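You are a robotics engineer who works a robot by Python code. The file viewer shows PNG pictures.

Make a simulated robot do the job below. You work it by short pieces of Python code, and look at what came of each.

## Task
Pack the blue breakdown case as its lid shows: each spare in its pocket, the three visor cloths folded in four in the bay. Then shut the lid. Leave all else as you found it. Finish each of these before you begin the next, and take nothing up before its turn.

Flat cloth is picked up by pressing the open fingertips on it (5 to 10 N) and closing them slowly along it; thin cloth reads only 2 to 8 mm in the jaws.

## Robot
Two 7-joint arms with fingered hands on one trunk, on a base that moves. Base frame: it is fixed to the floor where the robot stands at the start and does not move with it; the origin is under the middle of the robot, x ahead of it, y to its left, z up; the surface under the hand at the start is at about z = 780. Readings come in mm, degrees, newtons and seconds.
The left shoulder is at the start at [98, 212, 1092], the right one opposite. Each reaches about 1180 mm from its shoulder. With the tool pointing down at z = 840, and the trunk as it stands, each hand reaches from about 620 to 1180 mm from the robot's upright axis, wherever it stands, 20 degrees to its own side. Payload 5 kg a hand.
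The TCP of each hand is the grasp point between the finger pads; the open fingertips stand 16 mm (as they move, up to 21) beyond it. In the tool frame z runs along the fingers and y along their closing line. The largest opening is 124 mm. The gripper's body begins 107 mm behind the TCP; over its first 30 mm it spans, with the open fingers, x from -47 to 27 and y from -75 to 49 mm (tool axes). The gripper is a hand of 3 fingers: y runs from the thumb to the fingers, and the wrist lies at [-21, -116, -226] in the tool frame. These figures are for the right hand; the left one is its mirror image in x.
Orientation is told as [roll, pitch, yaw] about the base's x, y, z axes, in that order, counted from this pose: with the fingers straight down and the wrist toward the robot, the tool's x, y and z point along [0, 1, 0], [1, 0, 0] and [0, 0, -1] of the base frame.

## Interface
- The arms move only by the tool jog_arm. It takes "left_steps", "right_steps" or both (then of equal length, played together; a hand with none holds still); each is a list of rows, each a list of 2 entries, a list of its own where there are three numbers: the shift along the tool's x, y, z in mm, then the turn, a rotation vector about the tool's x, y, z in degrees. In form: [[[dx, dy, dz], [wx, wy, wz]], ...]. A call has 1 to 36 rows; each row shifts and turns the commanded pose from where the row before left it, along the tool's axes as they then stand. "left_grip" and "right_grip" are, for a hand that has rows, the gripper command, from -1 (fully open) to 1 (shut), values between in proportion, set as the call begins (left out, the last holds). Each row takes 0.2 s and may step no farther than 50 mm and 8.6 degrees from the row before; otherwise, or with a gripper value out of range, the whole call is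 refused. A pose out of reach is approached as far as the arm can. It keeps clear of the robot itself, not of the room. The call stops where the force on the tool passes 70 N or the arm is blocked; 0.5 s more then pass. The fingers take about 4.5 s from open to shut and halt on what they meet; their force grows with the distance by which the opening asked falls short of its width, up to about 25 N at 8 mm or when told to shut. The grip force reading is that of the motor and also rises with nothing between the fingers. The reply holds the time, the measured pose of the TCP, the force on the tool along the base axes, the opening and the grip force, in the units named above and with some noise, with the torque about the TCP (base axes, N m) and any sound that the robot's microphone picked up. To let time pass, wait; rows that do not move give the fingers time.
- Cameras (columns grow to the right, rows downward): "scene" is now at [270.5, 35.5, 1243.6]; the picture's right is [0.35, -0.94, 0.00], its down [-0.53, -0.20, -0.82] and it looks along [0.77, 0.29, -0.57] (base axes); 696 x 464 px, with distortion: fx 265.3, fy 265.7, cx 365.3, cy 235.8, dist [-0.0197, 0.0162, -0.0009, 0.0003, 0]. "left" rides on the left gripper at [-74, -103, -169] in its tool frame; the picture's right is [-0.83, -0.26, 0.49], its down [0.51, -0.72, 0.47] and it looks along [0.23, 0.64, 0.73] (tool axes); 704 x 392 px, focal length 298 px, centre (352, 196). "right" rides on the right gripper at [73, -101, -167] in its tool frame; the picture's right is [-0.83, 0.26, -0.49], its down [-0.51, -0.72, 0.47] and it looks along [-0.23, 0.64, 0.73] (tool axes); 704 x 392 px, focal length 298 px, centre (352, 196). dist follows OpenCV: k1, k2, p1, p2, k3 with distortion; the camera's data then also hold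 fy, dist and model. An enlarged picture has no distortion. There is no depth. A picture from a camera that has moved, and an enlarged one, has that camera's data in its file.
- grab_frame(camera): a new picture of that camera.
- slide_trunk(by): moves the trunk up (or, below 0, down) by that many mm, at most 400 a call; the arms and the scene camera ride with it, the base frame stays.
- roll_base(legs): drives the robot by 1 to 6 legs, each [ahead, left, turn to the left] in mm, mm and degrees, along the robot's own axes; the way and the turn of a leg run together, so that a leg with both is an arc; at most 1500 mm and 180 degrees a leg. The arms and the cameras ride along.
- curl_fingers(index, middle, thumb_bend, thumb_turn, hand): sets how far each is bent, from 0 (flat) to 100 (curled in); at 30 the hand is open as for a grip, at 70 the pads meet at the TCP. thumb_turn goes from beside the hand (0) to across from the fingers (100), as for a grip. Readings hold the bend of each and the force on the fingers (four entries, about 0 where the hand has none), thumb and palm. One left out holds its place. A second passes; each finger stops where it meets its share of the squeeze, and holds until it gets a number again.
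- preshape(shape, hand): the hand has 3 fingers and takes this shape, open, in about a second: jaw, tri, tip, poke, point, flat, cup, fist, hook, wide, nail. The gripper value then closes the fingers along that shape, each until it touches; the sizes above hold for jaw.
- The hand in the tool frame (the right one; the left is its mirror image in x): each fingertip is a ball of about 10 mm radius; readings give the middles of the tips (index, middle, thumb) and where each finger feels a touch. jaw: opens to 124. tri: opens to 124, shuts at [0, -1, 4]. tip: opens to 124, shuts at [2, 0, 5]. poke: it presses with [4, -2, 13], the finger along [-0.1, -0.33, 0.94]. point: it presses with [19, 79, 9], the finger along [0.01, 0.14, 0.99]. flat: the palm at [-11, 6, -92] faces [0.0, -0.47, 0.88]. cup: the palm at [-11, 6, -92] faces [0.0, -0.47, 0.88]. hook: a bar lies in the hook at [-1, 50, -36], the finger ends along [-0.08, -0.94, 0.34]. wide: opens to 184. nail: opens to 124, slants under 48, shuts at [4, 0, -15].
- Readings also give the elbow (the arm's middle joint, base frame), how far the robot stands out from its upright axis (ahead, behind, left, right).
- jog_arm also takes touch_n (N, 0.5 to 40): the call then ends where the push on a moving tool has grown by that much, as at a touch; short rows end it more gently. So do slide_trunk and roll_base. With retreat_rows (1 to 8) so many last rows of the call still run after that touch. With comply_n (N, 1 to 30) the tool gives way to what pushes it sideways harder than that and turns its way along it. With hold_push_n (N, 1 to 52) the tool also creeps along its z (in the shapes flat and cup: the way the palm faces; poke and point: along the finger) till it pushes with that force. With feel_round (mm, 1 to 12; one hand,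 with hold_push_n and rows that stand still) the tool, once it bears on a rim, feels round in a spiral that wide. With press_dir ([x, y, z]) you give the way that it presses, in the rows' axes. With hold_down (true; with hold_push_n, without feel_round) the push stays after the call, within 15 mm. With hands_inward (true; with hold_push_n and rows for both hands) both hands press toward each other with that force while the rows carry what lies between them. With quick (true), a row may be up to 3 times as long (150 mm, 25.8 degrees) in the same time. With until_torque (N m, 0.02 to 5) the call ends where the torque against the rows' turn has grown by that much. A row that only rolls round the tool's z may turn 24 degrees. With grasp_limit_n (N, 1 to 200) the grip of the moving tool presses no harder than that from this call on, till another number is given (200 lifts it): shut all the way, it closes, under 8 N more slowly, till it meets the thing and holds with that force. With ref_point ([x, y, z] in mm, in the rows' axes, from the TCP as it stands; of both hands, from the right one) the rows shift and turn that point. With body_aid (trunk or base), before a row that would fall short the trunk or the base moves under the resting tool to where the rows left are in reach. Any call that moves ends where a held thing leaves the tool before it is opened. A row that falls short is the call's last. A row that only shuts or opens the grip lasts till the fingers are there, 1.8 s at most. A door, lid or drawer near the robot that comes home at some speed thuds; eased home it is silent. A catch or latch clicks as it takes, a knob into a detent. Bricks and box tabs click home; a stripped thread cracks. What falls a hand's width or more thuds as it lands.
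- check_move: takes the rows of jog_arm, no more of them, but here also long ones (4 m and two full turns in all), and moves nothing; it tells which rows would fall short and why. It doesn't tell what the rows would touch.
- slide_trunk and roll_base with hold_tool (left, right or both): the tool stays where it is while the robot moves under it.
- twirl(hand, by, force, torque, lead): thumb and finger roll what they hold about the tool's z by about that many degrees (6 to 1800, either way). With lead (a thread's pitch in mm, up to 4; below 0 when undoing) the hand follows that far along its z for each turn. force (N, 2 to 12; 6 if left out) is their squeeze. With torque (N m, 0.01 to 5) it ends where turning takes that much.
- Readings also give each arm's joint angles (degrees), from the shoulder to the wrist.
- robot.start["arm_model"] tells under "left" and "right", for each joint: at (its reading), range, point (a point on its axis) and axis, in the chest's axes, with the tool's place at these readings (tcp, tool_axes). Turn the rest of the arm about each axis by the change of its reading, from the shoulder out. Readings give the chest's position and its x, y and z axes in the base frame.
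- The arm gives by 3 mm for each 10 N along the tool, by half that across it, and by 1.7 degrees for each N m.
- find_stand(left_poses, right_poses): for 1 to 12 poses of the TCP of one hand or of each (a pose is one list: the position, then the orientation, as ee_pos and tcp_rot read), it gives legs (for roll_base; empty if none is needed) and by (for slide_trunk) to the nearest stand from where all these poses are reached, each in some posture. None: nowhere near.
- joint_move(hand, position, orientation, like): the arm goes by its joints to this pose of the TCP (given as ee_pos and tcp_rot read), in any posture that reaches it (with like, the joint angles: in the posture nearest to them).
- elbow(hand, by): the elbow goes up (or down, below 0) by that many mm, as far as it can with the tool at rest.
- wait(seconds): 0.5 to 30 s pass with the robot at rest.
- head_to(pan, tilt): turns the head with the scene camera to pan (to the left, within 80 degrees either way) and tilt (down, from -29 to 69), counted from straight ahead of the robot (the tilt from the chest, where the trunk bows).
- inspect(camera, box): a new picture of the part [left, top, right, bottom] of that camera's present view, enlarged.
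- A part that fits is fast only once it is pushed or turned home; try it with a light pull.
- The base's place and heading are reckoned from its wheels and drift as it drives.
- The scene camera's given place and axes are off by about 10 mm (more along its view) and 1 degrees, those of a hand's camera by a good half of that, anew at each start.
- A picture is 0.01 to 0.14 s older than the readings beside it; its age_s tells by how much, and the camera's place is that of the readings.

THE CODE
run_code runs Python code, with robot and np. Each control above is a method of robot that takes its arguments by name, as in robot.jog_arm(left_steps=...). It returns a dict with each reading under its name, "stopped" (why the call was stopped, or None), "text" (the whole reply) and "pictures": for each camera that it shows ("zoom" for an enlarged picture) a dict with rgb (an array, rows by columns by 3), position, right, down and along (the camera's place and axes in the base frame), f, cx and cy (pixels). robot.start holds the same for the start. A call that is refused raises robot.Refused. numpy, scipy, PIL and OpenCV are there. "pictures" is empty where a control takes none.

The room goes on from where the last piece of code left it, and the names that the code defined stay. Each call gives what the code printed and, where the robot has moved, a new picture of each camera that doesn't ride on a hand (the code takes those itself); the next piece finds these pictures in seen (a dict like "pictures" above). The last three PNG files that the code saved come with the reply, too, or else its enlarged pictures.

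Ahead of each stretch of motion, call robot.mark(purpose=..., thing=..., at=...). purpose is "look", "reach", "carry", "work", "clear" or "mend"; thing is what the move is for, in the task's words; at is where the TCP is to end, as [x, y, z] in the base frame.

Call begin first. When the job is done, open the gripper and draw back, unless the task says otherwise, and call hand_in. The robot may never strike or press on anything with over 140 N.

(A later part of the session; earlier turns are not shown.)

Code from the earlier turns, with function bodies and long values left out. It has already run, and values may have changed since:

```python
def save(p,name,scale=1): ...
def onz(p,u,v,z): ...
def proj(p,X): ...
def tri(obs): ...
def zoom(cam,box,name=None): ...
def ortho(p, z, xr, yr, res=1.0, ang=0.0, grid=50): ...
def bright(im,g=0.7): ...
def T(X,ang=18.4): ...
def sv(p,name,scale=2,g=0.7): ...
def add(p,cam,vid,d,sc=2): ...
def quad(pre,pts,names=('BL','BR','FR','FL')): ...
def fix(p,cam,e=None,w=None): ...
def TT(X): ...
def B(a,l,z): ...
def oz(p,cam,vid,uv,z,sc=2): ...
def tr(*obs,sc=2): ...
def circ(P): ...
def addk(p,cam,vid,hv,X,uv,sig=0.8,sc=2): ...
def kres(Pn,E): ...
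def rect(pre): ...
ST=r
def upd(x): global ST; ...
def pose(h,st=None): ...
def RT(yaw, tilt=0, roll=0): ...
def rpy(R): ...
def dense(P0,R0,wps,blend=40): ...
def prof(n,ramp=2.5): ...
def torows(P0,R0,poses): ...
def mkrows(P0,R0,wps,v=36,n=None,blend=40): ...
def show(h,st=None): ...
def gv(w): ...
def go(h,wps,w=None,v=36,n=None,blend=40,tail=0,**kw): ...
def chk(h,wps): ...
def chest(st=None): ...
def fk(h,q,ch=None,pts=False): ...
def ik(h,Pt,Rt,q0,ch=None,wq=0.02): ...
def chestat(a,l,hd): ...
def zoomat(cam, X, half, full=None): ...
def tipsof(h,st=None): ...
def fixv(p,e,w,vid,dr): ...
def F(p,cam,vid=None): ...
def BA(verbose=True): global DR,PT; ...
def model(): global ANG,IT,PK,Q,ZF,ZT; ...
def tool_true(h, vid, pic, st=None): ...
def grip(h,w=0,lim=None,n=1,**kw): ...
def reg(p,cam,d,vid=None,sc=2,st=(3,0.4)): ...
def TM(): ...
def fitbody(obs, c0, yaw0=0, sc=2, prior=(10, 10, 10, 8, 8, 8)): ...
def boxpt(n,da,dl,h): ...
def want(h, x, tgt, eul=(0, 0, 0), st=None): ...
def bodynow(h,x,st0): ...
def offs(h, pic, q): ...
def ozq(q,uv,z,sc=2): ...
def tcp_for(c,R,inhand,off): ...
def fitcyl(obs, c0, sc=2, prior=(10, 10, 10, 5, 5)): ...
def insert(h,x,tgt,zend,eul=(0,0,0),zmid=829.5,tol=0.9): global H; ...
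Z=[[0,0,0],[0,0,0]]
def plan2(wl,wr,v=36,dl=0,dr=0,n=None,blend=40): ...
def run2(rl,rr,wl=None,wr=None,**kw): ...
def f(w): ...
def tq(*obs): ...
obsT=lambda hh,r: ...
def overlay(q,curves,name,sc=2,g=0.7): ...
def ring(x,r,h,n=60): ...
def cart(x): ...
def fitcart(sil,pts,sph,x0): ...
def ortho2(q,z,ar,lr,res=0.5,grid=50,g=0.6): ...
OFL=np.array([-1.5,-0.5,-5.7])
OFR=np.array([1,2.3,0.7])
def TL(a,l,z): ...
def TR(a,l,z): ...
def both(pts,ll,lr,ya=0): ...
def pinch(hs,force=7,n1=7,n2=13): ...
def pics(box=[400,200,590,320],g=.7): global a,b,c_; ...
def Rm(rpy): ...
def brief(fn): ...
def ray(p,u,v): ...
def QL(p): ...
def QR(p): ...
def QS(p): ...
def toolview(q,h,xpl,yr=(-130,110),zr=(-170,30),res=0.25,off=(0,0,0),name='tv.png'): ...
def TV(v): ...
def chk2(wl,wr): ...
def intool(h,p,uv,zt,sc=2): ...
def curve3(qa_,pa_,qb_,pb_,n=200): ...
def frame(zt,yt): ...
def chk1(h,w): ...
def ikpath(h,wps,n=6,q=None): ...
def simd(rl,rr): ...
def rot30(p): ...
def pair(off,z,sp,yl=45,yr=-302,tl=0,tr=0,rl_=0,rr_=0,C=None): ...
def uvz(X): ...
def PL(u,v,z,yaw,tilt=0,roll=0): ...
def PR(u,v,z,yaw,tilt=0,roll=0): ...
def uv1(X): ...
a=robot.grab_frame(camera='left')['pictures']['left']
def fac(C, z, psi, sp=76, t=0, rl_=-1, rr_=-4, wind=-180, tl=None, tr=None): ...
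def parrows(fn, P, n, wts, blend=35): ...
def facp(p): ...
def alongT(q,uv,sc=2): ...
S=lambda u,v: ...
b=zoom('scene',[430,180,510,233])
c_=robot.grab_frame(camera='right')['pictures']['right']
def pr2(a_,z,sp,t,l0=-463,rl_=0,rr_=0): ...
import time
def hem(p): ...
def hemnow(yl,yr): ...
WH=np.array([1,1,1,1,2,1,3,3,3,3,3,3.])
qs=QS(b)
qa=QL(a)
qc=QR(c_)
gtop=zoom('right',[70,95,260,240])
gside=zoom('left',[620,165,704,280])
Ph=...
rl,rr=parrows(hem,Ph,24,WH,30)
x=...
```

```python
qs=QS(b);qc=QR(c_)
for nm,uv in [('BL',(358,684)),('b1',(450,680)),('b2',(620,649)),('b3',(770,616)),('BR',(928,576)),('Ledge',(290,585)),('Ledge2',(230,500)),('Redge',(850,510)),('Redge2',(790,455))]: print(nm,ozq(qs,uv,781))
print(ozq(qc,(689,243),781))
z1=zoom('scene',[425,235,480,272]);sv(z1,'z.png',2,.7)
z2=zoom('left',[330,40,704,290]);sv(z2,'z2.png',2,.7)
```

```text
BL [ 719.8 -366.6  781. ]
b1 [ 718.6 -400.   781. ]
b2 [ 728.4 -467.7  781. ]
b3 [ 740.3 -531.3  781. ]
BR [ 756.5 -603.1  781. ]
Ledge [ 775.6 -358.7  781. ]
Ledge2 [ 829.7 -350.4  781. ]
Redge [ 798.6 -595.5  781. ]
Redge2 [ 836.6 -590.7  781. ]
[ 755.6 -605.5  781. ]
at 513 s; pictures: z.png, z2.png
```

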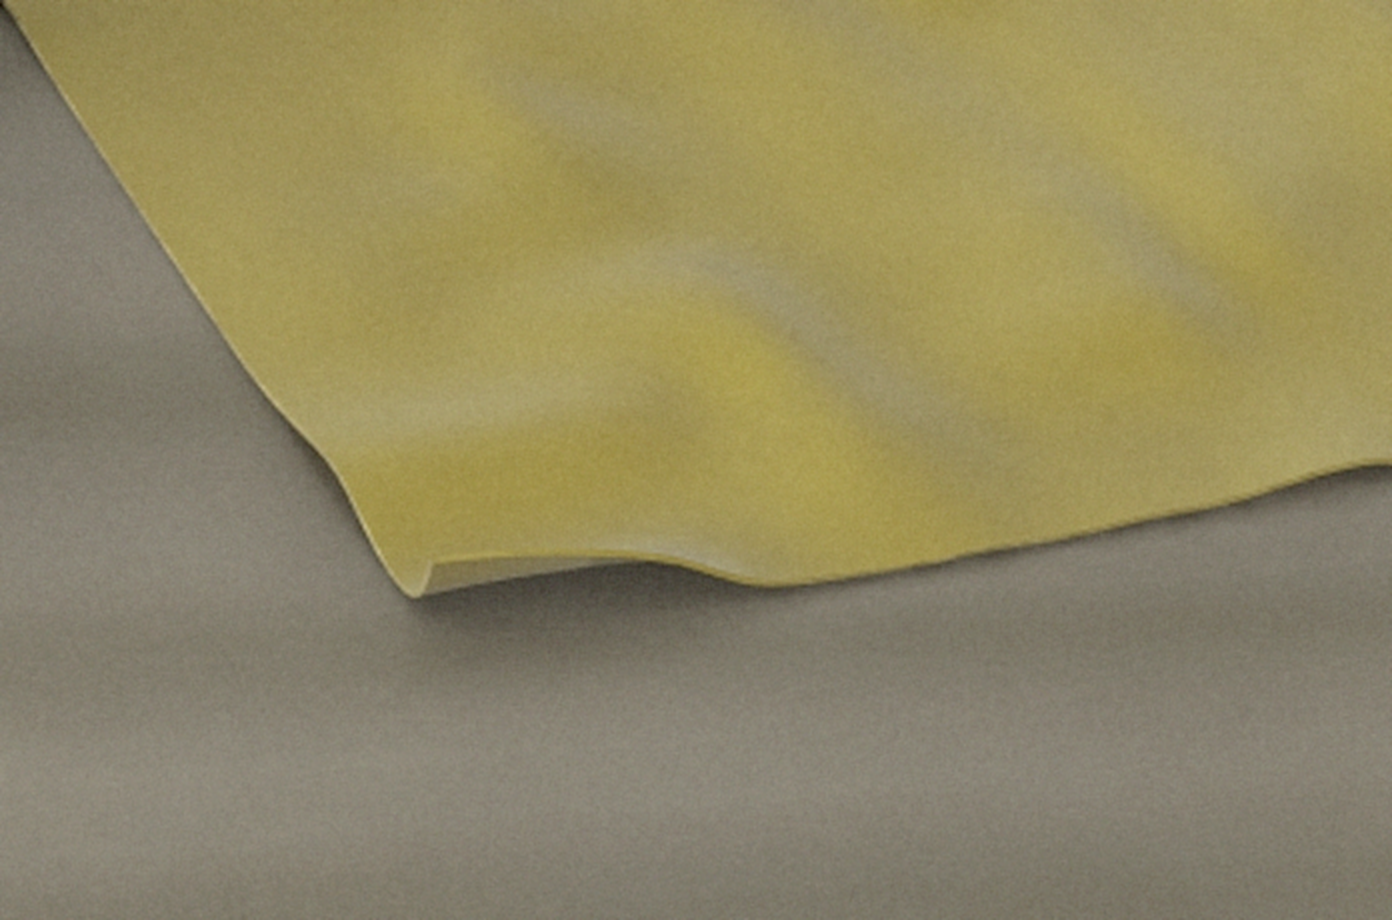

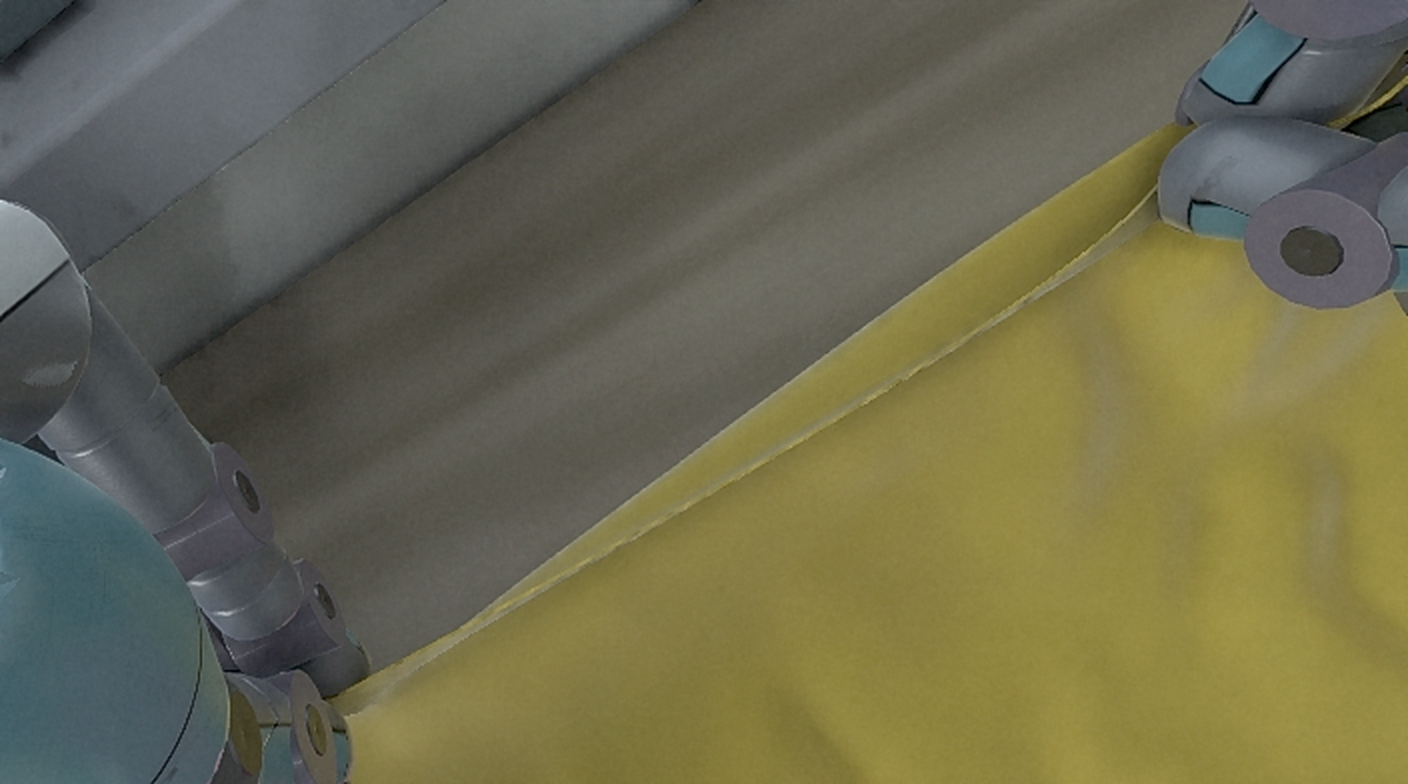

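```python
def two(p): return (TL(*p[0:3]),RT(*p[3:6])),(TR(*p[6:9]),RT(*p[9:12]))
def twonow(yl,yr): return [*(np.array(TT(pose('left')[0]))+OFL),*yl,*(np.array(TT(pose('right')[0]))+OFR),*yr]
W2=np.array([1,1,1,2,2,2]*2)*.7
Pt2=[twonow((0,-5,0),(-180,-22,-10)),
 [850,-362,888,3,5,0, 868,-567,877,-177,-23,-10],
 [800,-369,872,6,14,0, 832,-573,861,-174,-24,-9],
 [762,-374,838,8,21,0, 805,-576,832,-172,-24,-8],
 [740,-378,805,9,24,0, 791,-578,806,-171,-24,-7]]
rl,rr=parrows(two,Pt2,14,W2,20)
x=robot.check_move(left_steps=rl,right_steps=rr);print(simd(rl,rr),[l for l in x['text'].split('\n') if 'fingertips' not in l])
if 'every row' in x['text']:
    robot.mark(purpose='work',thing='first fold of the yellow visor cloth',at=two(Pt2[-1])[0][0].tolist())
    x=run2(rl,rr)
    pics([390,160,590,293],.7)
```

```text
[(205, 266), (205, 269), (205, 275), (206, 281), (206, 285), (206, 289), (207, 293), (207, 297), (207, 301), (207, 305), (207, 309), (206, 312), (206, 314), (206, 314)] ['every row is in reach']
left t 515.8 T [ 741.7 -378.2  811.3] rpy [ -0.2 -23.8   8.9] w 0.0 gf 24.5 F [1.7, -1.6, -0.1] stop None chest z 1105.3
right t 515.8 T [ 790.3 -580.   805.2] rpy [  -7.1   24.1 -171.2] w 0.0 gf 24.9 F [-0.5, 2.3, -0.8] stop None chest z 1105.3
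at 516 s; pictures: scene, a.png, c.png, b.png
```

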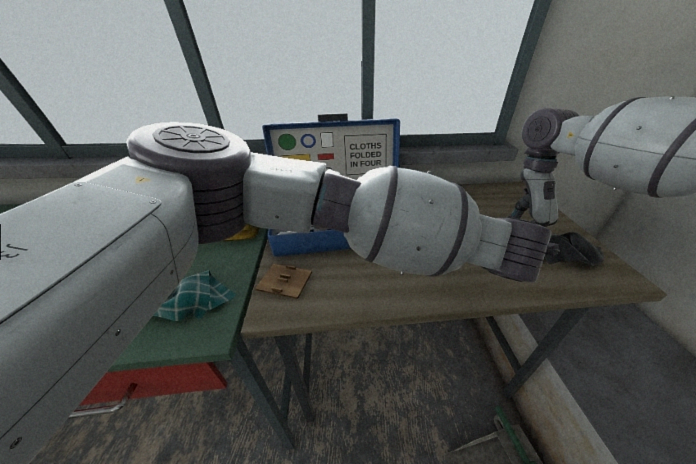

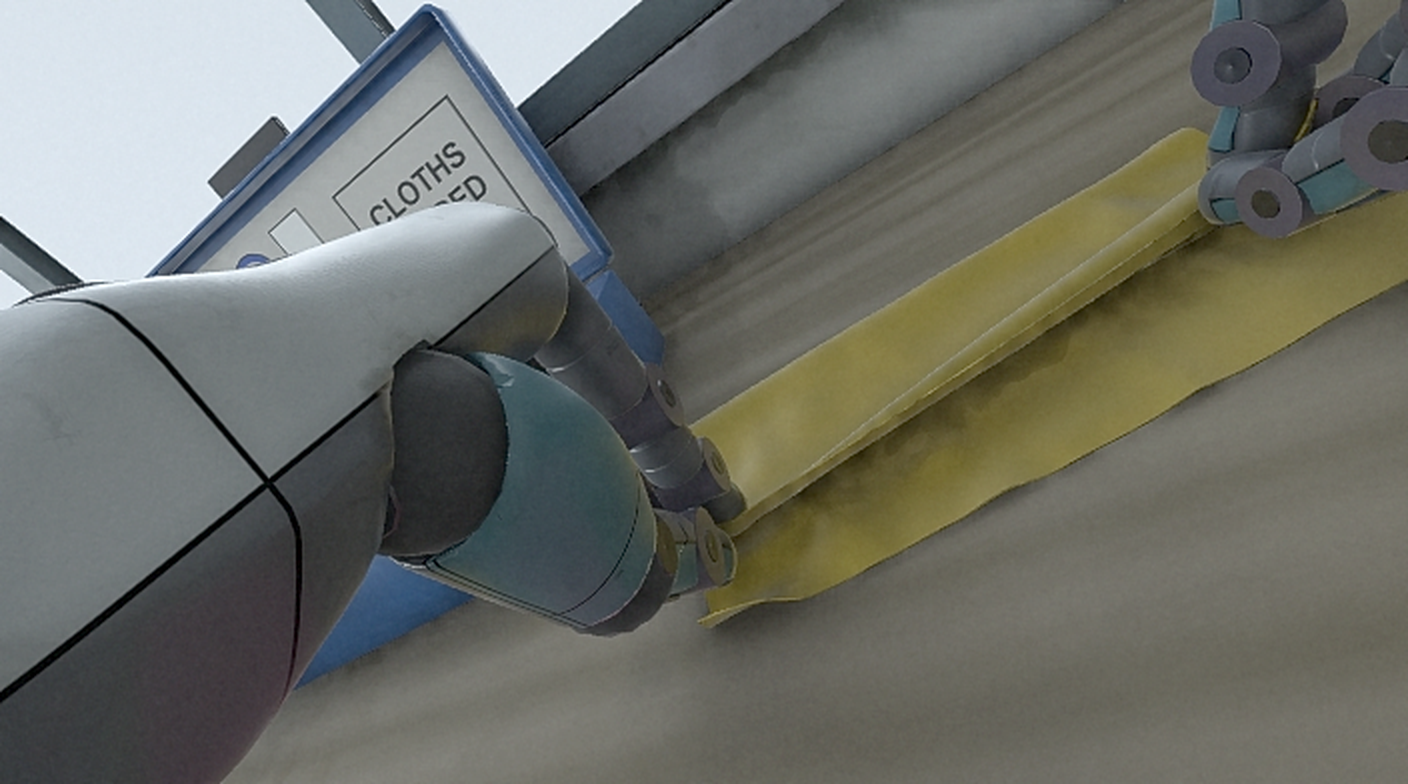

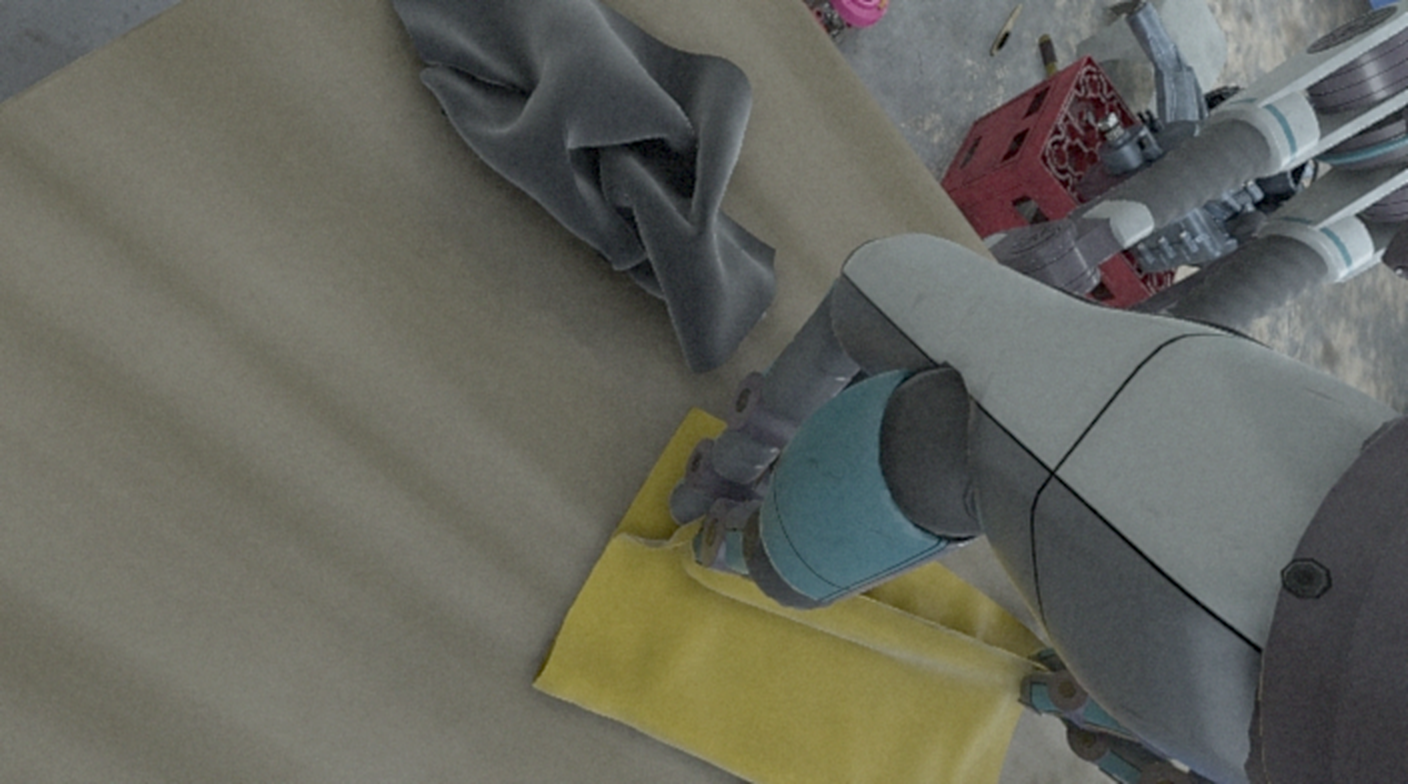

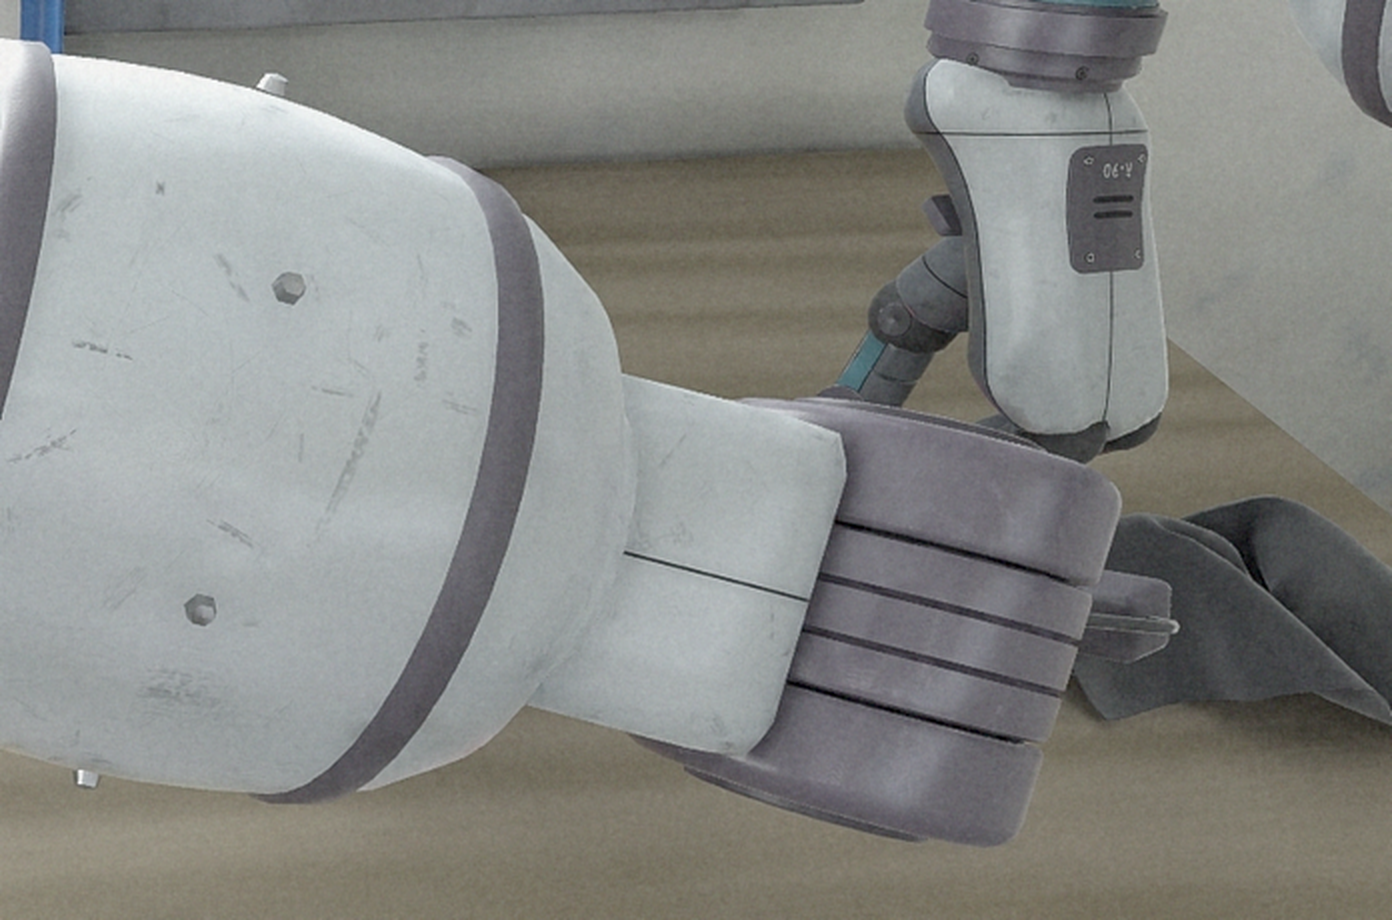

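```python
qa=QL(a);qc=QR(c_)
print('crease R',ozq(qc,(534,685),783),'crease',ozq(qc,(750,782),785),'BR',ozq(qc,(694,408),781),'touch',ozq(qc,(620,533),783))
print('crease from L',ozq(qa,(1185,128),787),ozq(qa,(950,272),787),ozq(qa,(695,428),787),'BL',ozq(qa,(699,622),788),ozq(qa,(1000,495),781))
z1=zoom('right',[250,190,560,392]);sv(z1,'z.png',2,.8)
z2=zoom('left',[420,40,704,220]);sv(z2,'z2.png',2,.8)
```

```text
crease R [ 872.2 -588.3  783. ] crease [ 855.  -491.2  785. ] BR [ 756.7 -605.4  781. ] touch [ 814.2 -597.8  783. ]
crease from L [ 869.2 -593.   787. ] [ 852.2 -491.3  787. ] [ 829.9 -356.7  787. ] BL [ 714.7 -371.5  788. ] [ 727.6 -469.5  781. ]
at 516 s; pictures: z.png, z2.png
```

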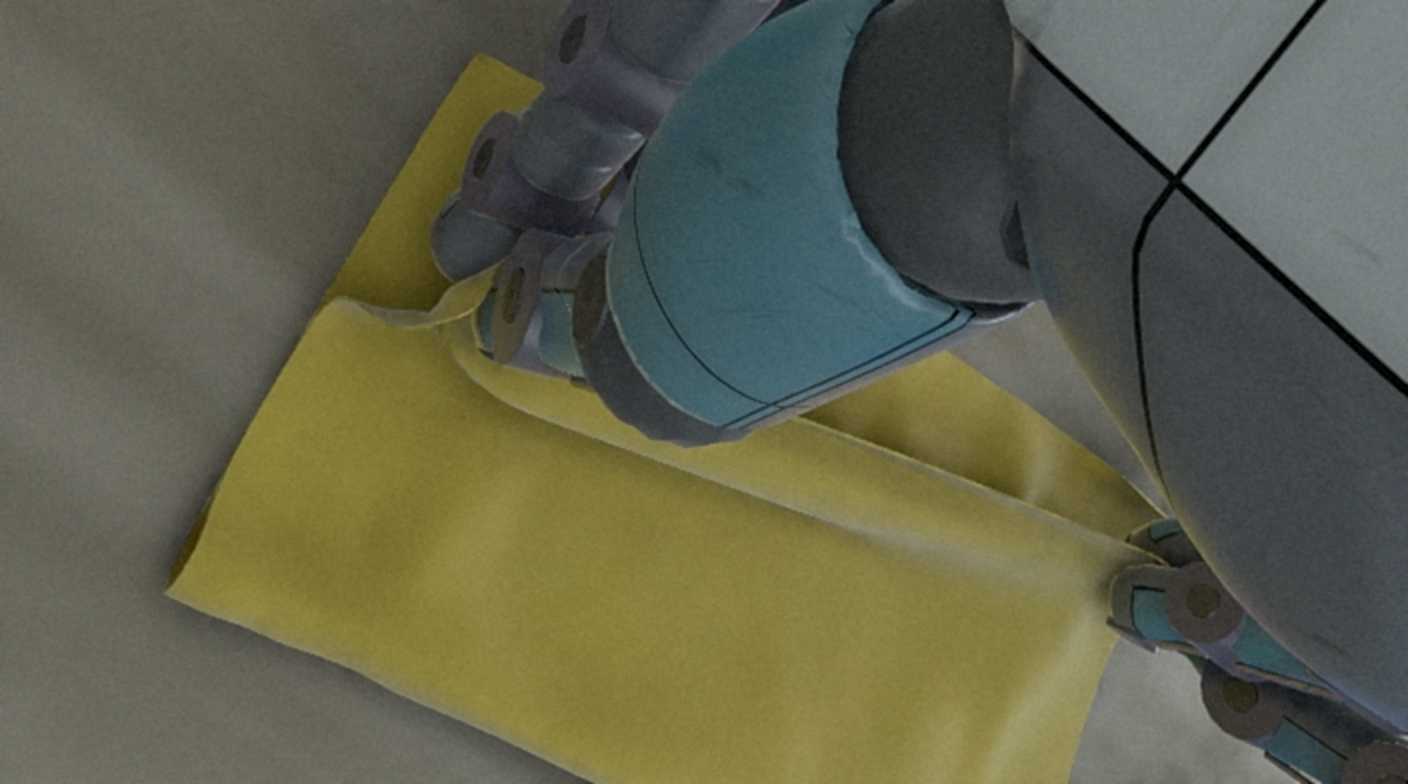

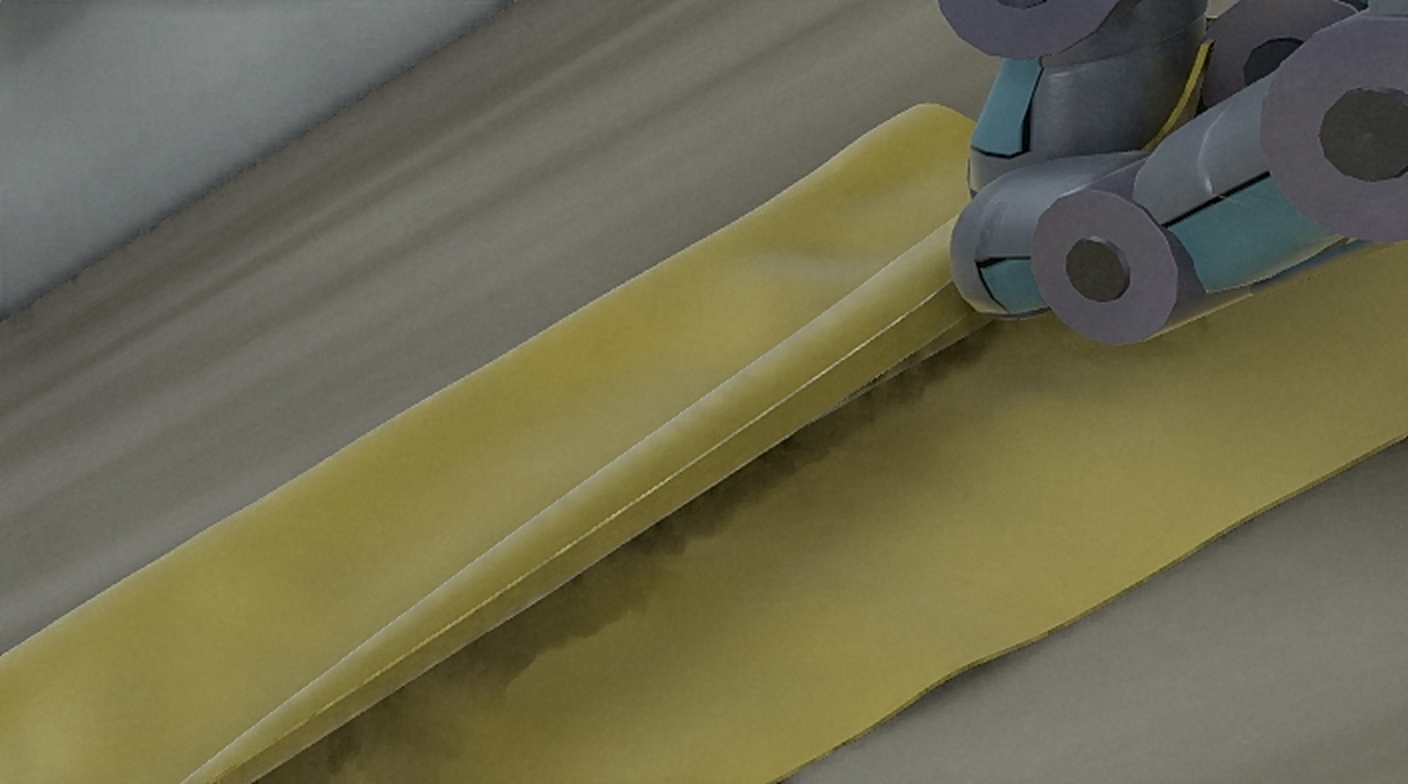

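```python
Pt2=[twonow((9,24,0),(-171,-24,-7)),[736,-378,803,9,24,0, 769,-580,805,-171,-25,-5]]
rl,rr=parrows(two,Pt2,5,W2,20)
x=run2(rl,rr)
z1=zoom('right',[250,190,560,392]);sv(z1,'z.png',2,.8)
z2=zoom('left',[320,40,704,330]);sv(z2,'z2.png',2,.8)
```

```text
left t 517.3 T [ 738.3 -376.5  808.2] rpy [  0.1 -24.4   9.3] w 0.0 gf 25.2 F [1.5, -0.6, -0.2] stop None chest z 1105.2
right t 517.3 T [ 767.7 -581.9  804.1] rpy [  -4.5   25.  -170.8] w 0.0 gf 25.0 F [0.3, 1.2, -0.5] stop None chest z 1105.2
at 517 s; pictures: scene, z.png, z2.png
```

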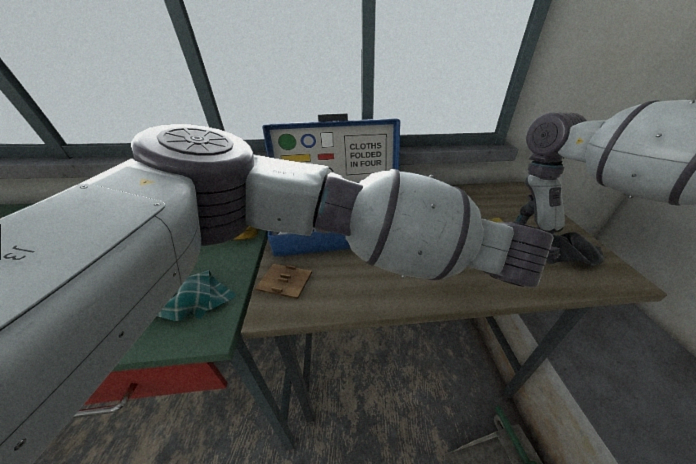

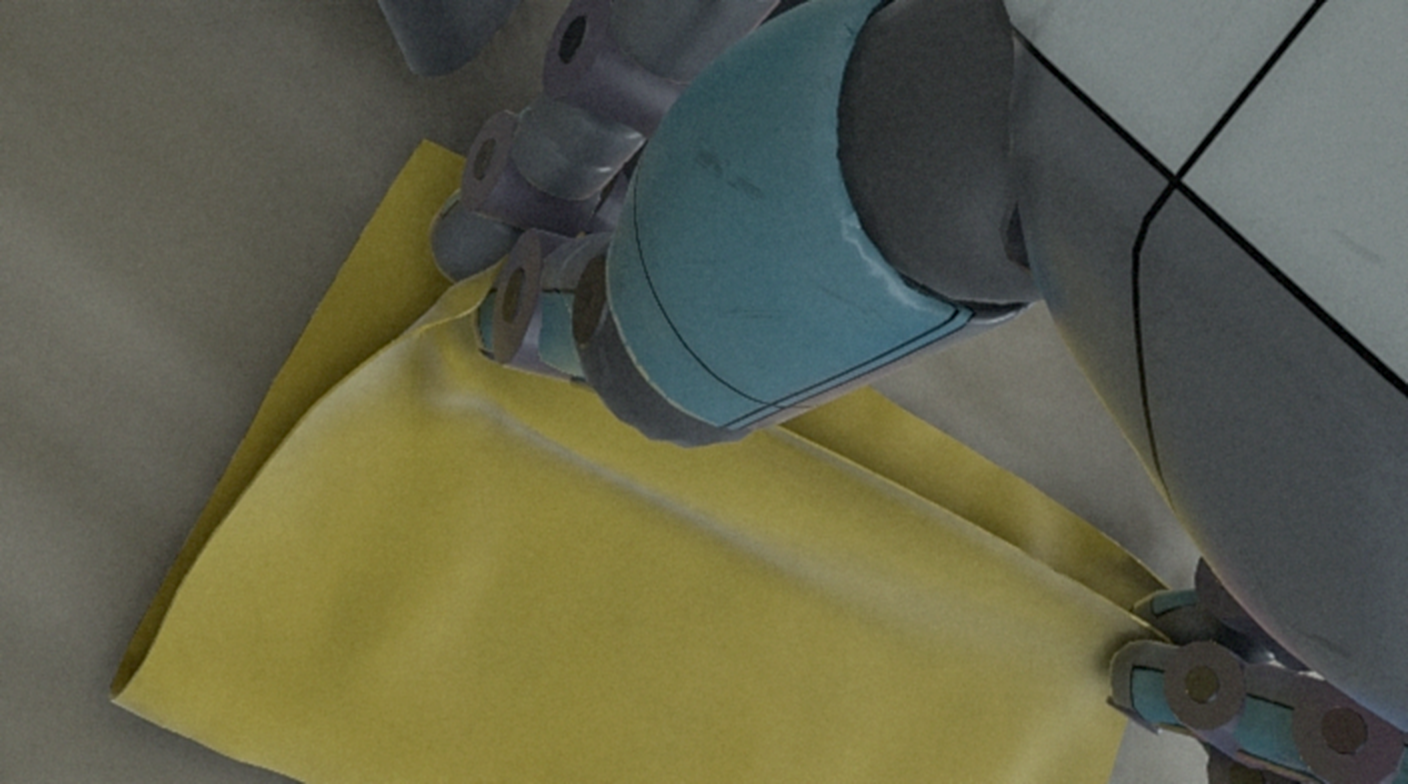

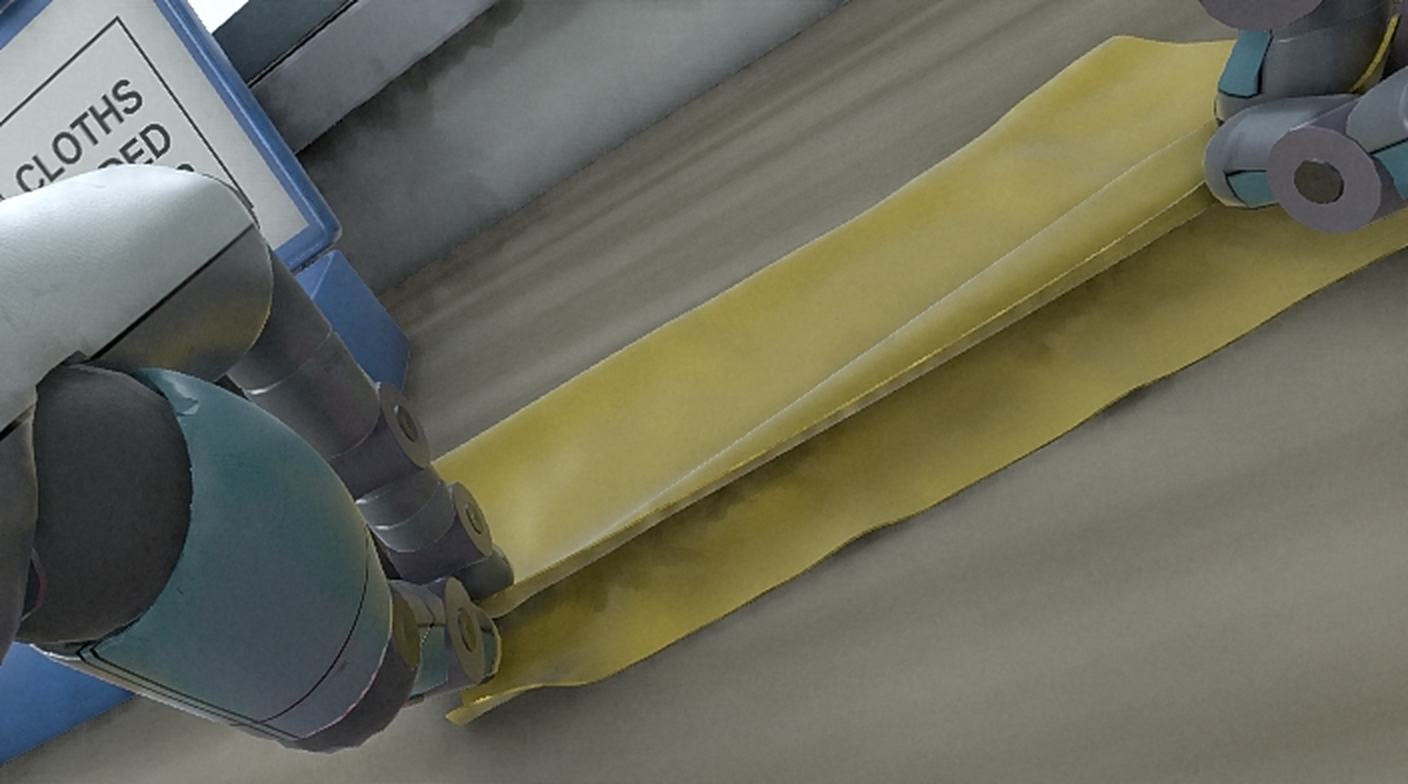

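```python
robot.mark(purpose='clear',thing='yellow visor cloth, first fold',at=TL(716,-381,818).tolist())
Pt2=[twonow((9,24,0),(-171,-25,-5)),[734,-378,808,9,24,0, 767,-580,810,-171,-25,-5]]
rl,rr=parrows(two,Pt2,6,W2,20)
x=run2(rl,rr,34,34)
Cy=np.array([794.,-475.]);H=fac(Cy,862,-81,78)
wl=[(TL(714,-380,816),RT(9,24,0)),(TL(720,-378,868),RT(-5,14,0)),(TL(815,-395,885),RT(-68,0,0)),H[0]]
wr=[(TR(749,-582,821),RT(-171,-25,-5)),(TR(748,-580,868),RT(-188,-18,-4)),(TR(752,-548,882),RT(-248,-3,-3)),H[1]]
rl,rr=plan2(wl,wr,v=32,blend=22)
x=robot.check_move(left_steps=rl,right_steps=rr);print(len(rl),simd(rl,rr),[l for l in x['text'].split('\n') if 'fingertips' not in l])
if 'every row' in x['text']:
    robot.mark(purpose='reach',thing='yellow visor cloth, middle line for the second fold',at=H[0][0].tolist())
    x=run2(rl,rr,50,50)
    pics([390,170,570,290],.7)
```

```text
left t 518.7 T [ 735.2 -377.7  813.3] rpy [  0.3 -23.9   8.7] w 34.4 gf 0.0 F [0.3, 0.6, -0.4] stop None chest z 1105.2
right t 518.7 T [ 766.4 -583.   809.2] rpy [  -5.1   25.2 -171. ] w 33.9 gf 0.1 F [0.8, 0.1, -1.0] stop None chest z 1105.2
19 [(205, 297), (205, 299), (205, 305), (204, 310), (202, 315), (197, 319), (191, 321), (186, 324), (182, 326), (177, 328), (174, 330), (170, 331), (168, 333), (165, 334), (150, 323), (110, 283), (83, 247), (78, 231), (78, 227)] ['every row is in reach']
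left t 523.1 T [ 833.9 -468.1  868. ] rpy [ -1.2  -0.3 -81. ] w 47.3 gf 0.1 F [0.6, 0.5, -0.5] stop None chest z 1102.6
right t 523.1 T [ 754.7 -483.1  861.9] rpy [-4.1  0.1 98.9] w 48.0 gf 0.1 F [0.6, 0.2, -0.8] stop None chest z 1102.6
at 523 s; pictures: scene, a.png, c.png, b.png
```

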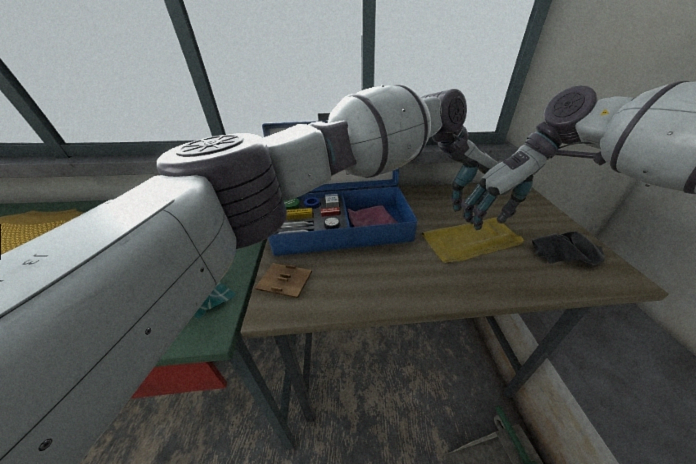

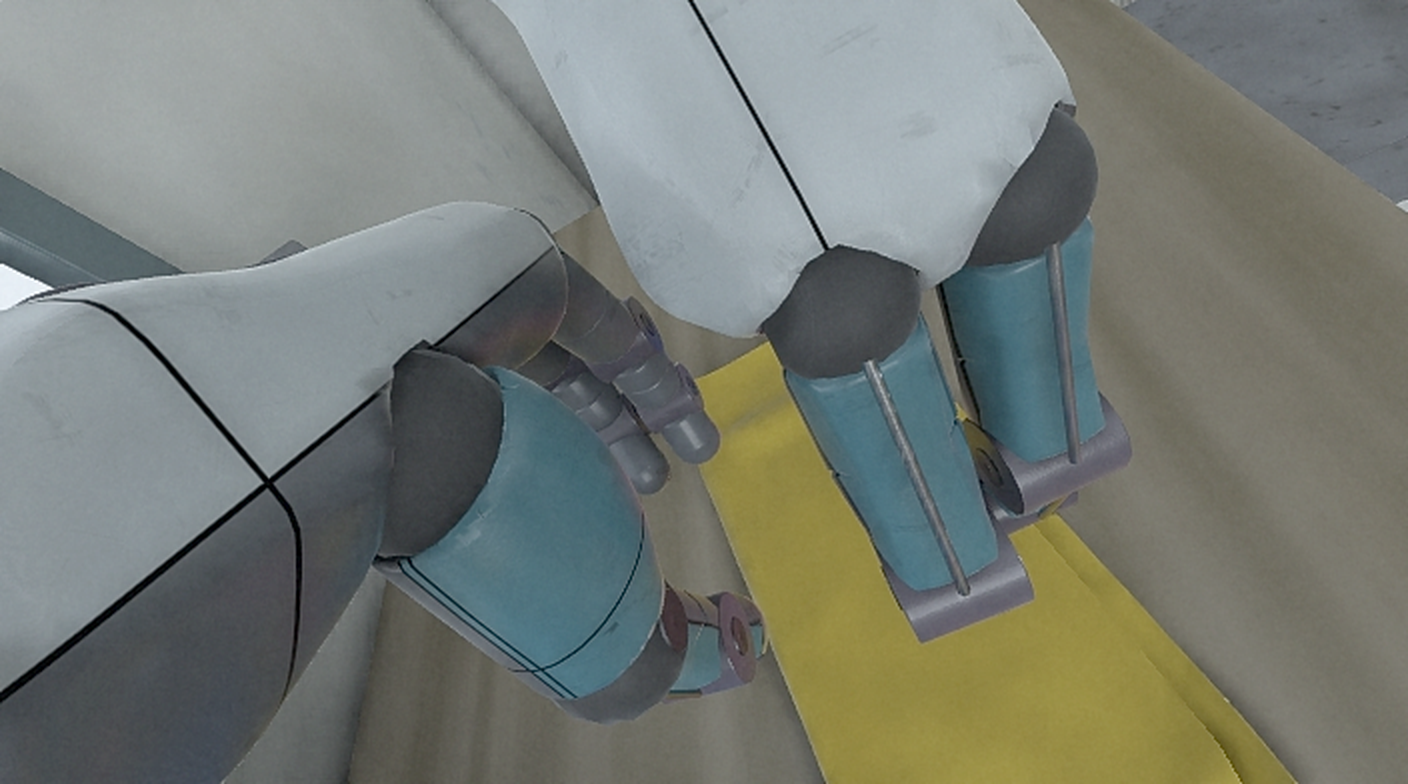

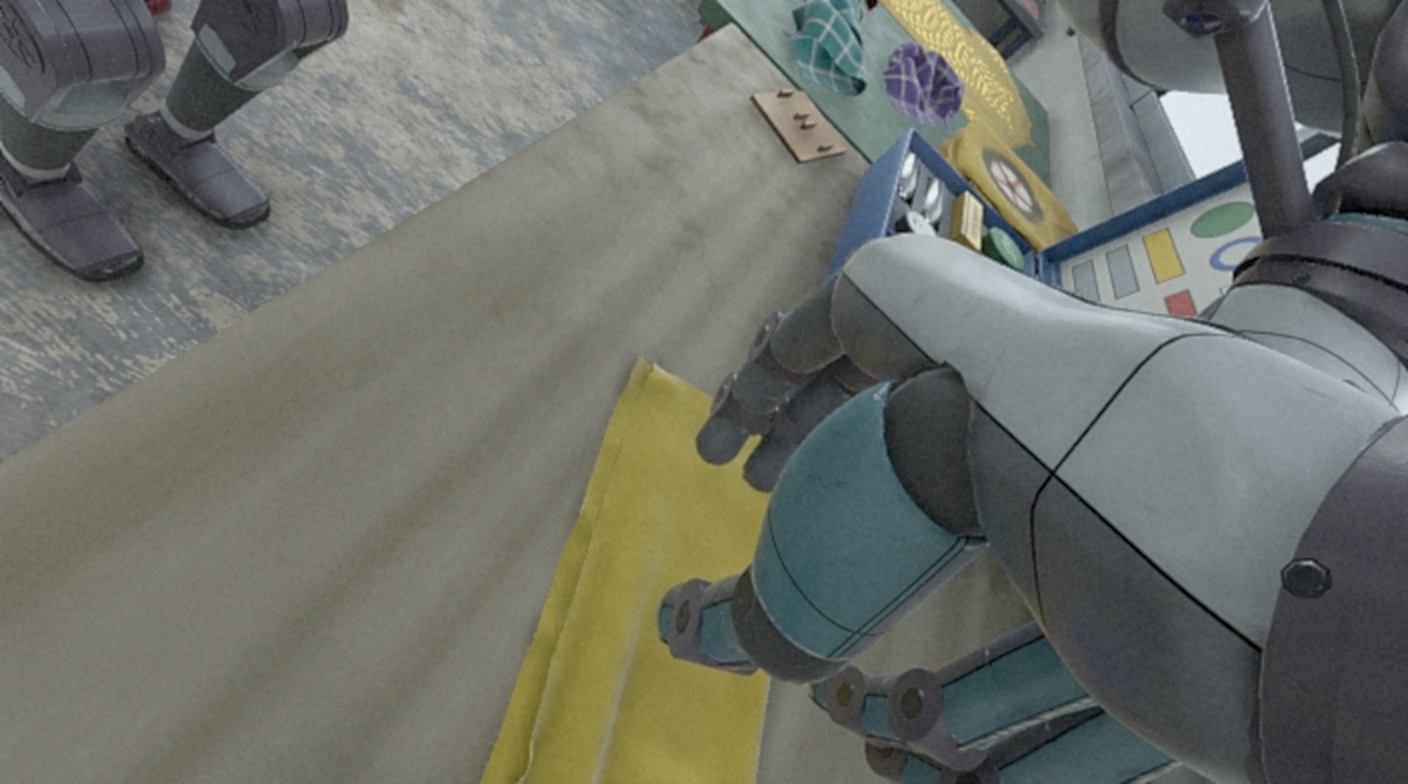

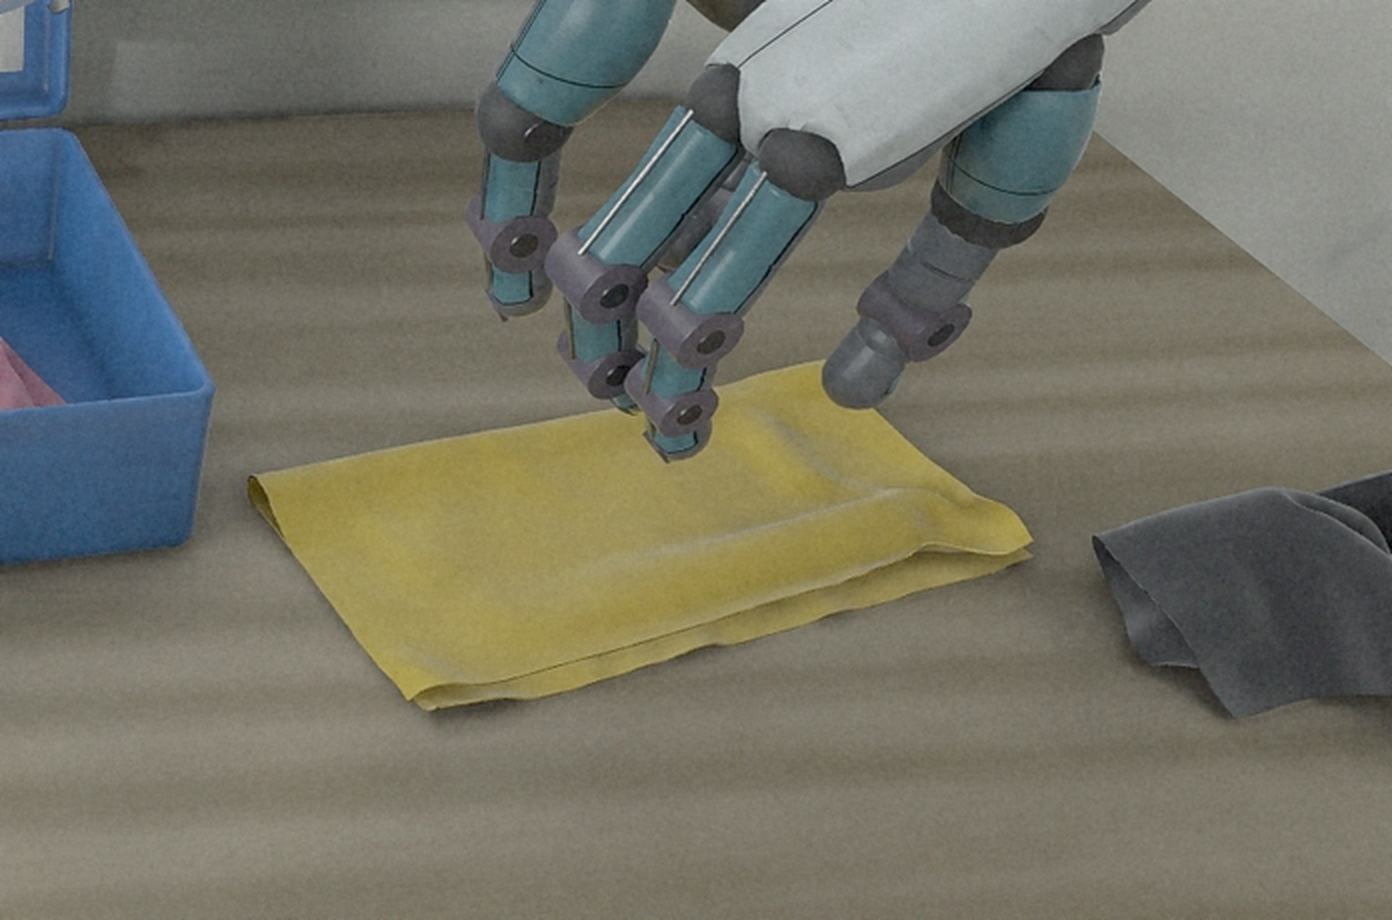

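```python
qs=QS(b);qa=QL(a);qc=QR(c_)
K={}
for n_,uv,z in [('creaseL',(249,482),785),('botL',(432,711),783),('topL',(412,700),783),('botR',(1032,557),781),('topR',(1032,542),783),('creaseR',(828,361),787),('crease mid',(560,421),787),('top mid',(720,620),783),('bot mid',(740,642),781)]:
    K[n_]=ozq(qs,uv,z);print(n_,K[n_])
print('L cam',ozq(qa,(697,378),785),ozq(qa,(735,555),785),ozq(qa,(828,782),785))
print('R cam',ozq(qc,(641,356),785),ozq(qc,(575,605),783),ozq(qc,(546,607),781),ozq(qc,(762,730),785))
print((K['creaseL']+K['creaseR'])/2,(K['botL']+K['botR']+K['topL']+K['topR'])/4)
```

```text
creaseL [ 820.9 -343.9  785. ]
botL [ 702.5 -370.5  783. ]
topL [ 708.  -365.9  783. ]
botR [ 757.7 -603.6  781. ]
topR [ 763.2 -606.1  783. ]
creaseR [ 871.2 -586.3  787. ]
crease mid [ 843.2 -467.8  787. ]
top mid [ 734.8 -480.   783. ]
bot mid [ 725.9 -483.2  781. ]
L cam [ 856.9 -591.1  785. ] [ 852.7 -483.3  785. ] [ 832.2 -391.2  785. ]
R cam [ 700.3 -371.8  785. ] [ 743.6 -505.6  783. ] [ 733.8 -512.7  781. ] [ 850.2 -501.4  785. ]
[ 846.  -465.1  786. ] [ 732.8 -486.6  782.5]
at 523 s; pictures: none, as the robot has not moved
```

```python
Cy=np.array([789.,-475.5])
G=fac(Cy,800,-80,71)
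rl,rr=plan2([G[0]],[G[1]],v=22)
x=robot.check_move(left_steps=rl,right_steps=rr);print(len(rl),[l for l in x['text'].split('\n') if 'fingertips' not in l])
if 'every row' in x['text']:
    robot.mark(purpose='reach',thing='yellow visor cloth, middle line for the second fold',at=G[0][0].tolist())
    x=run2(rl,rr,48,48)
    if abs(ST['left_ft_force'][2])<4 and abs(ST['right_ft_force'][2])<4 and np.hypot(*ST['left_ft_force'][:2])<3:
        robot.mark(purpose='work',thing='pinch up the yellow visor cloth along its middle',at=G[0][0].tolist())
        pinch(['left','right'],7)
    pics([390,170,570,290],.7)
```

```text
6 ['every row is in reach']
left t 524.8 T [ 825.2 -469.1  805.3] rpy [ -1.    0.1 -80.1] w 47.0 gf 0.0 F [0.1, 0.7, -0.7] stop None chest z 1104.7
right t 524.8 T [ 753.1 -484.3  798.7] rpy [-3.8  0.  99.7] w 47.7 gf 0.1 F [0.2, 0.2, -0.6] stop None chest z 1104.7
left t 526.7 T [ 825.4 -469.1  800. ] rpy [ -0.8   0.  -80.2] w 49.6 gf 0.1 F [1.5, 0.8, 6.7] stop None chest z 1104.6
right t 526.7 T [ 753.4 -483.7  793.3] rpy [-3.9 -0.2 99.6] w 47.7 gf 0.1 F [1.6, 0.2, 5.8] stop None chest z 1104.6
left t 532.0 T [ 824.2 -469.4  800.7] rpy [ -0.9   0.1 -80.2] w 0.0 gf 25.4 F [-1.1, -0.5, 7.0] stop None chest z 1104.7
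   [[-9.2, 3.6, 6.4], [15.9, 2.8, 4.4], [0.0, -12.1, 5.4]] [0.1, 0.1, 0.1, 0.0, 1.6, 0.1]
right t 532.0 T [ 752.9 -483.1  793.8] rpy [-3.9 -0.1 99.8] w 0.0 gf 24.6 F [2.6, 1.3, 7.0] stop None chest z 1104.7
   [[7.4, 4.9, 5.7], [-14.0, 3.8, 6.2], [-1.3, -12.5, 4.4]] [1.1, 0.1, 0.0, 0.0, 0.8, 0.1]
at 533 s; pictures: scene, a.png, c.png, b.png
```

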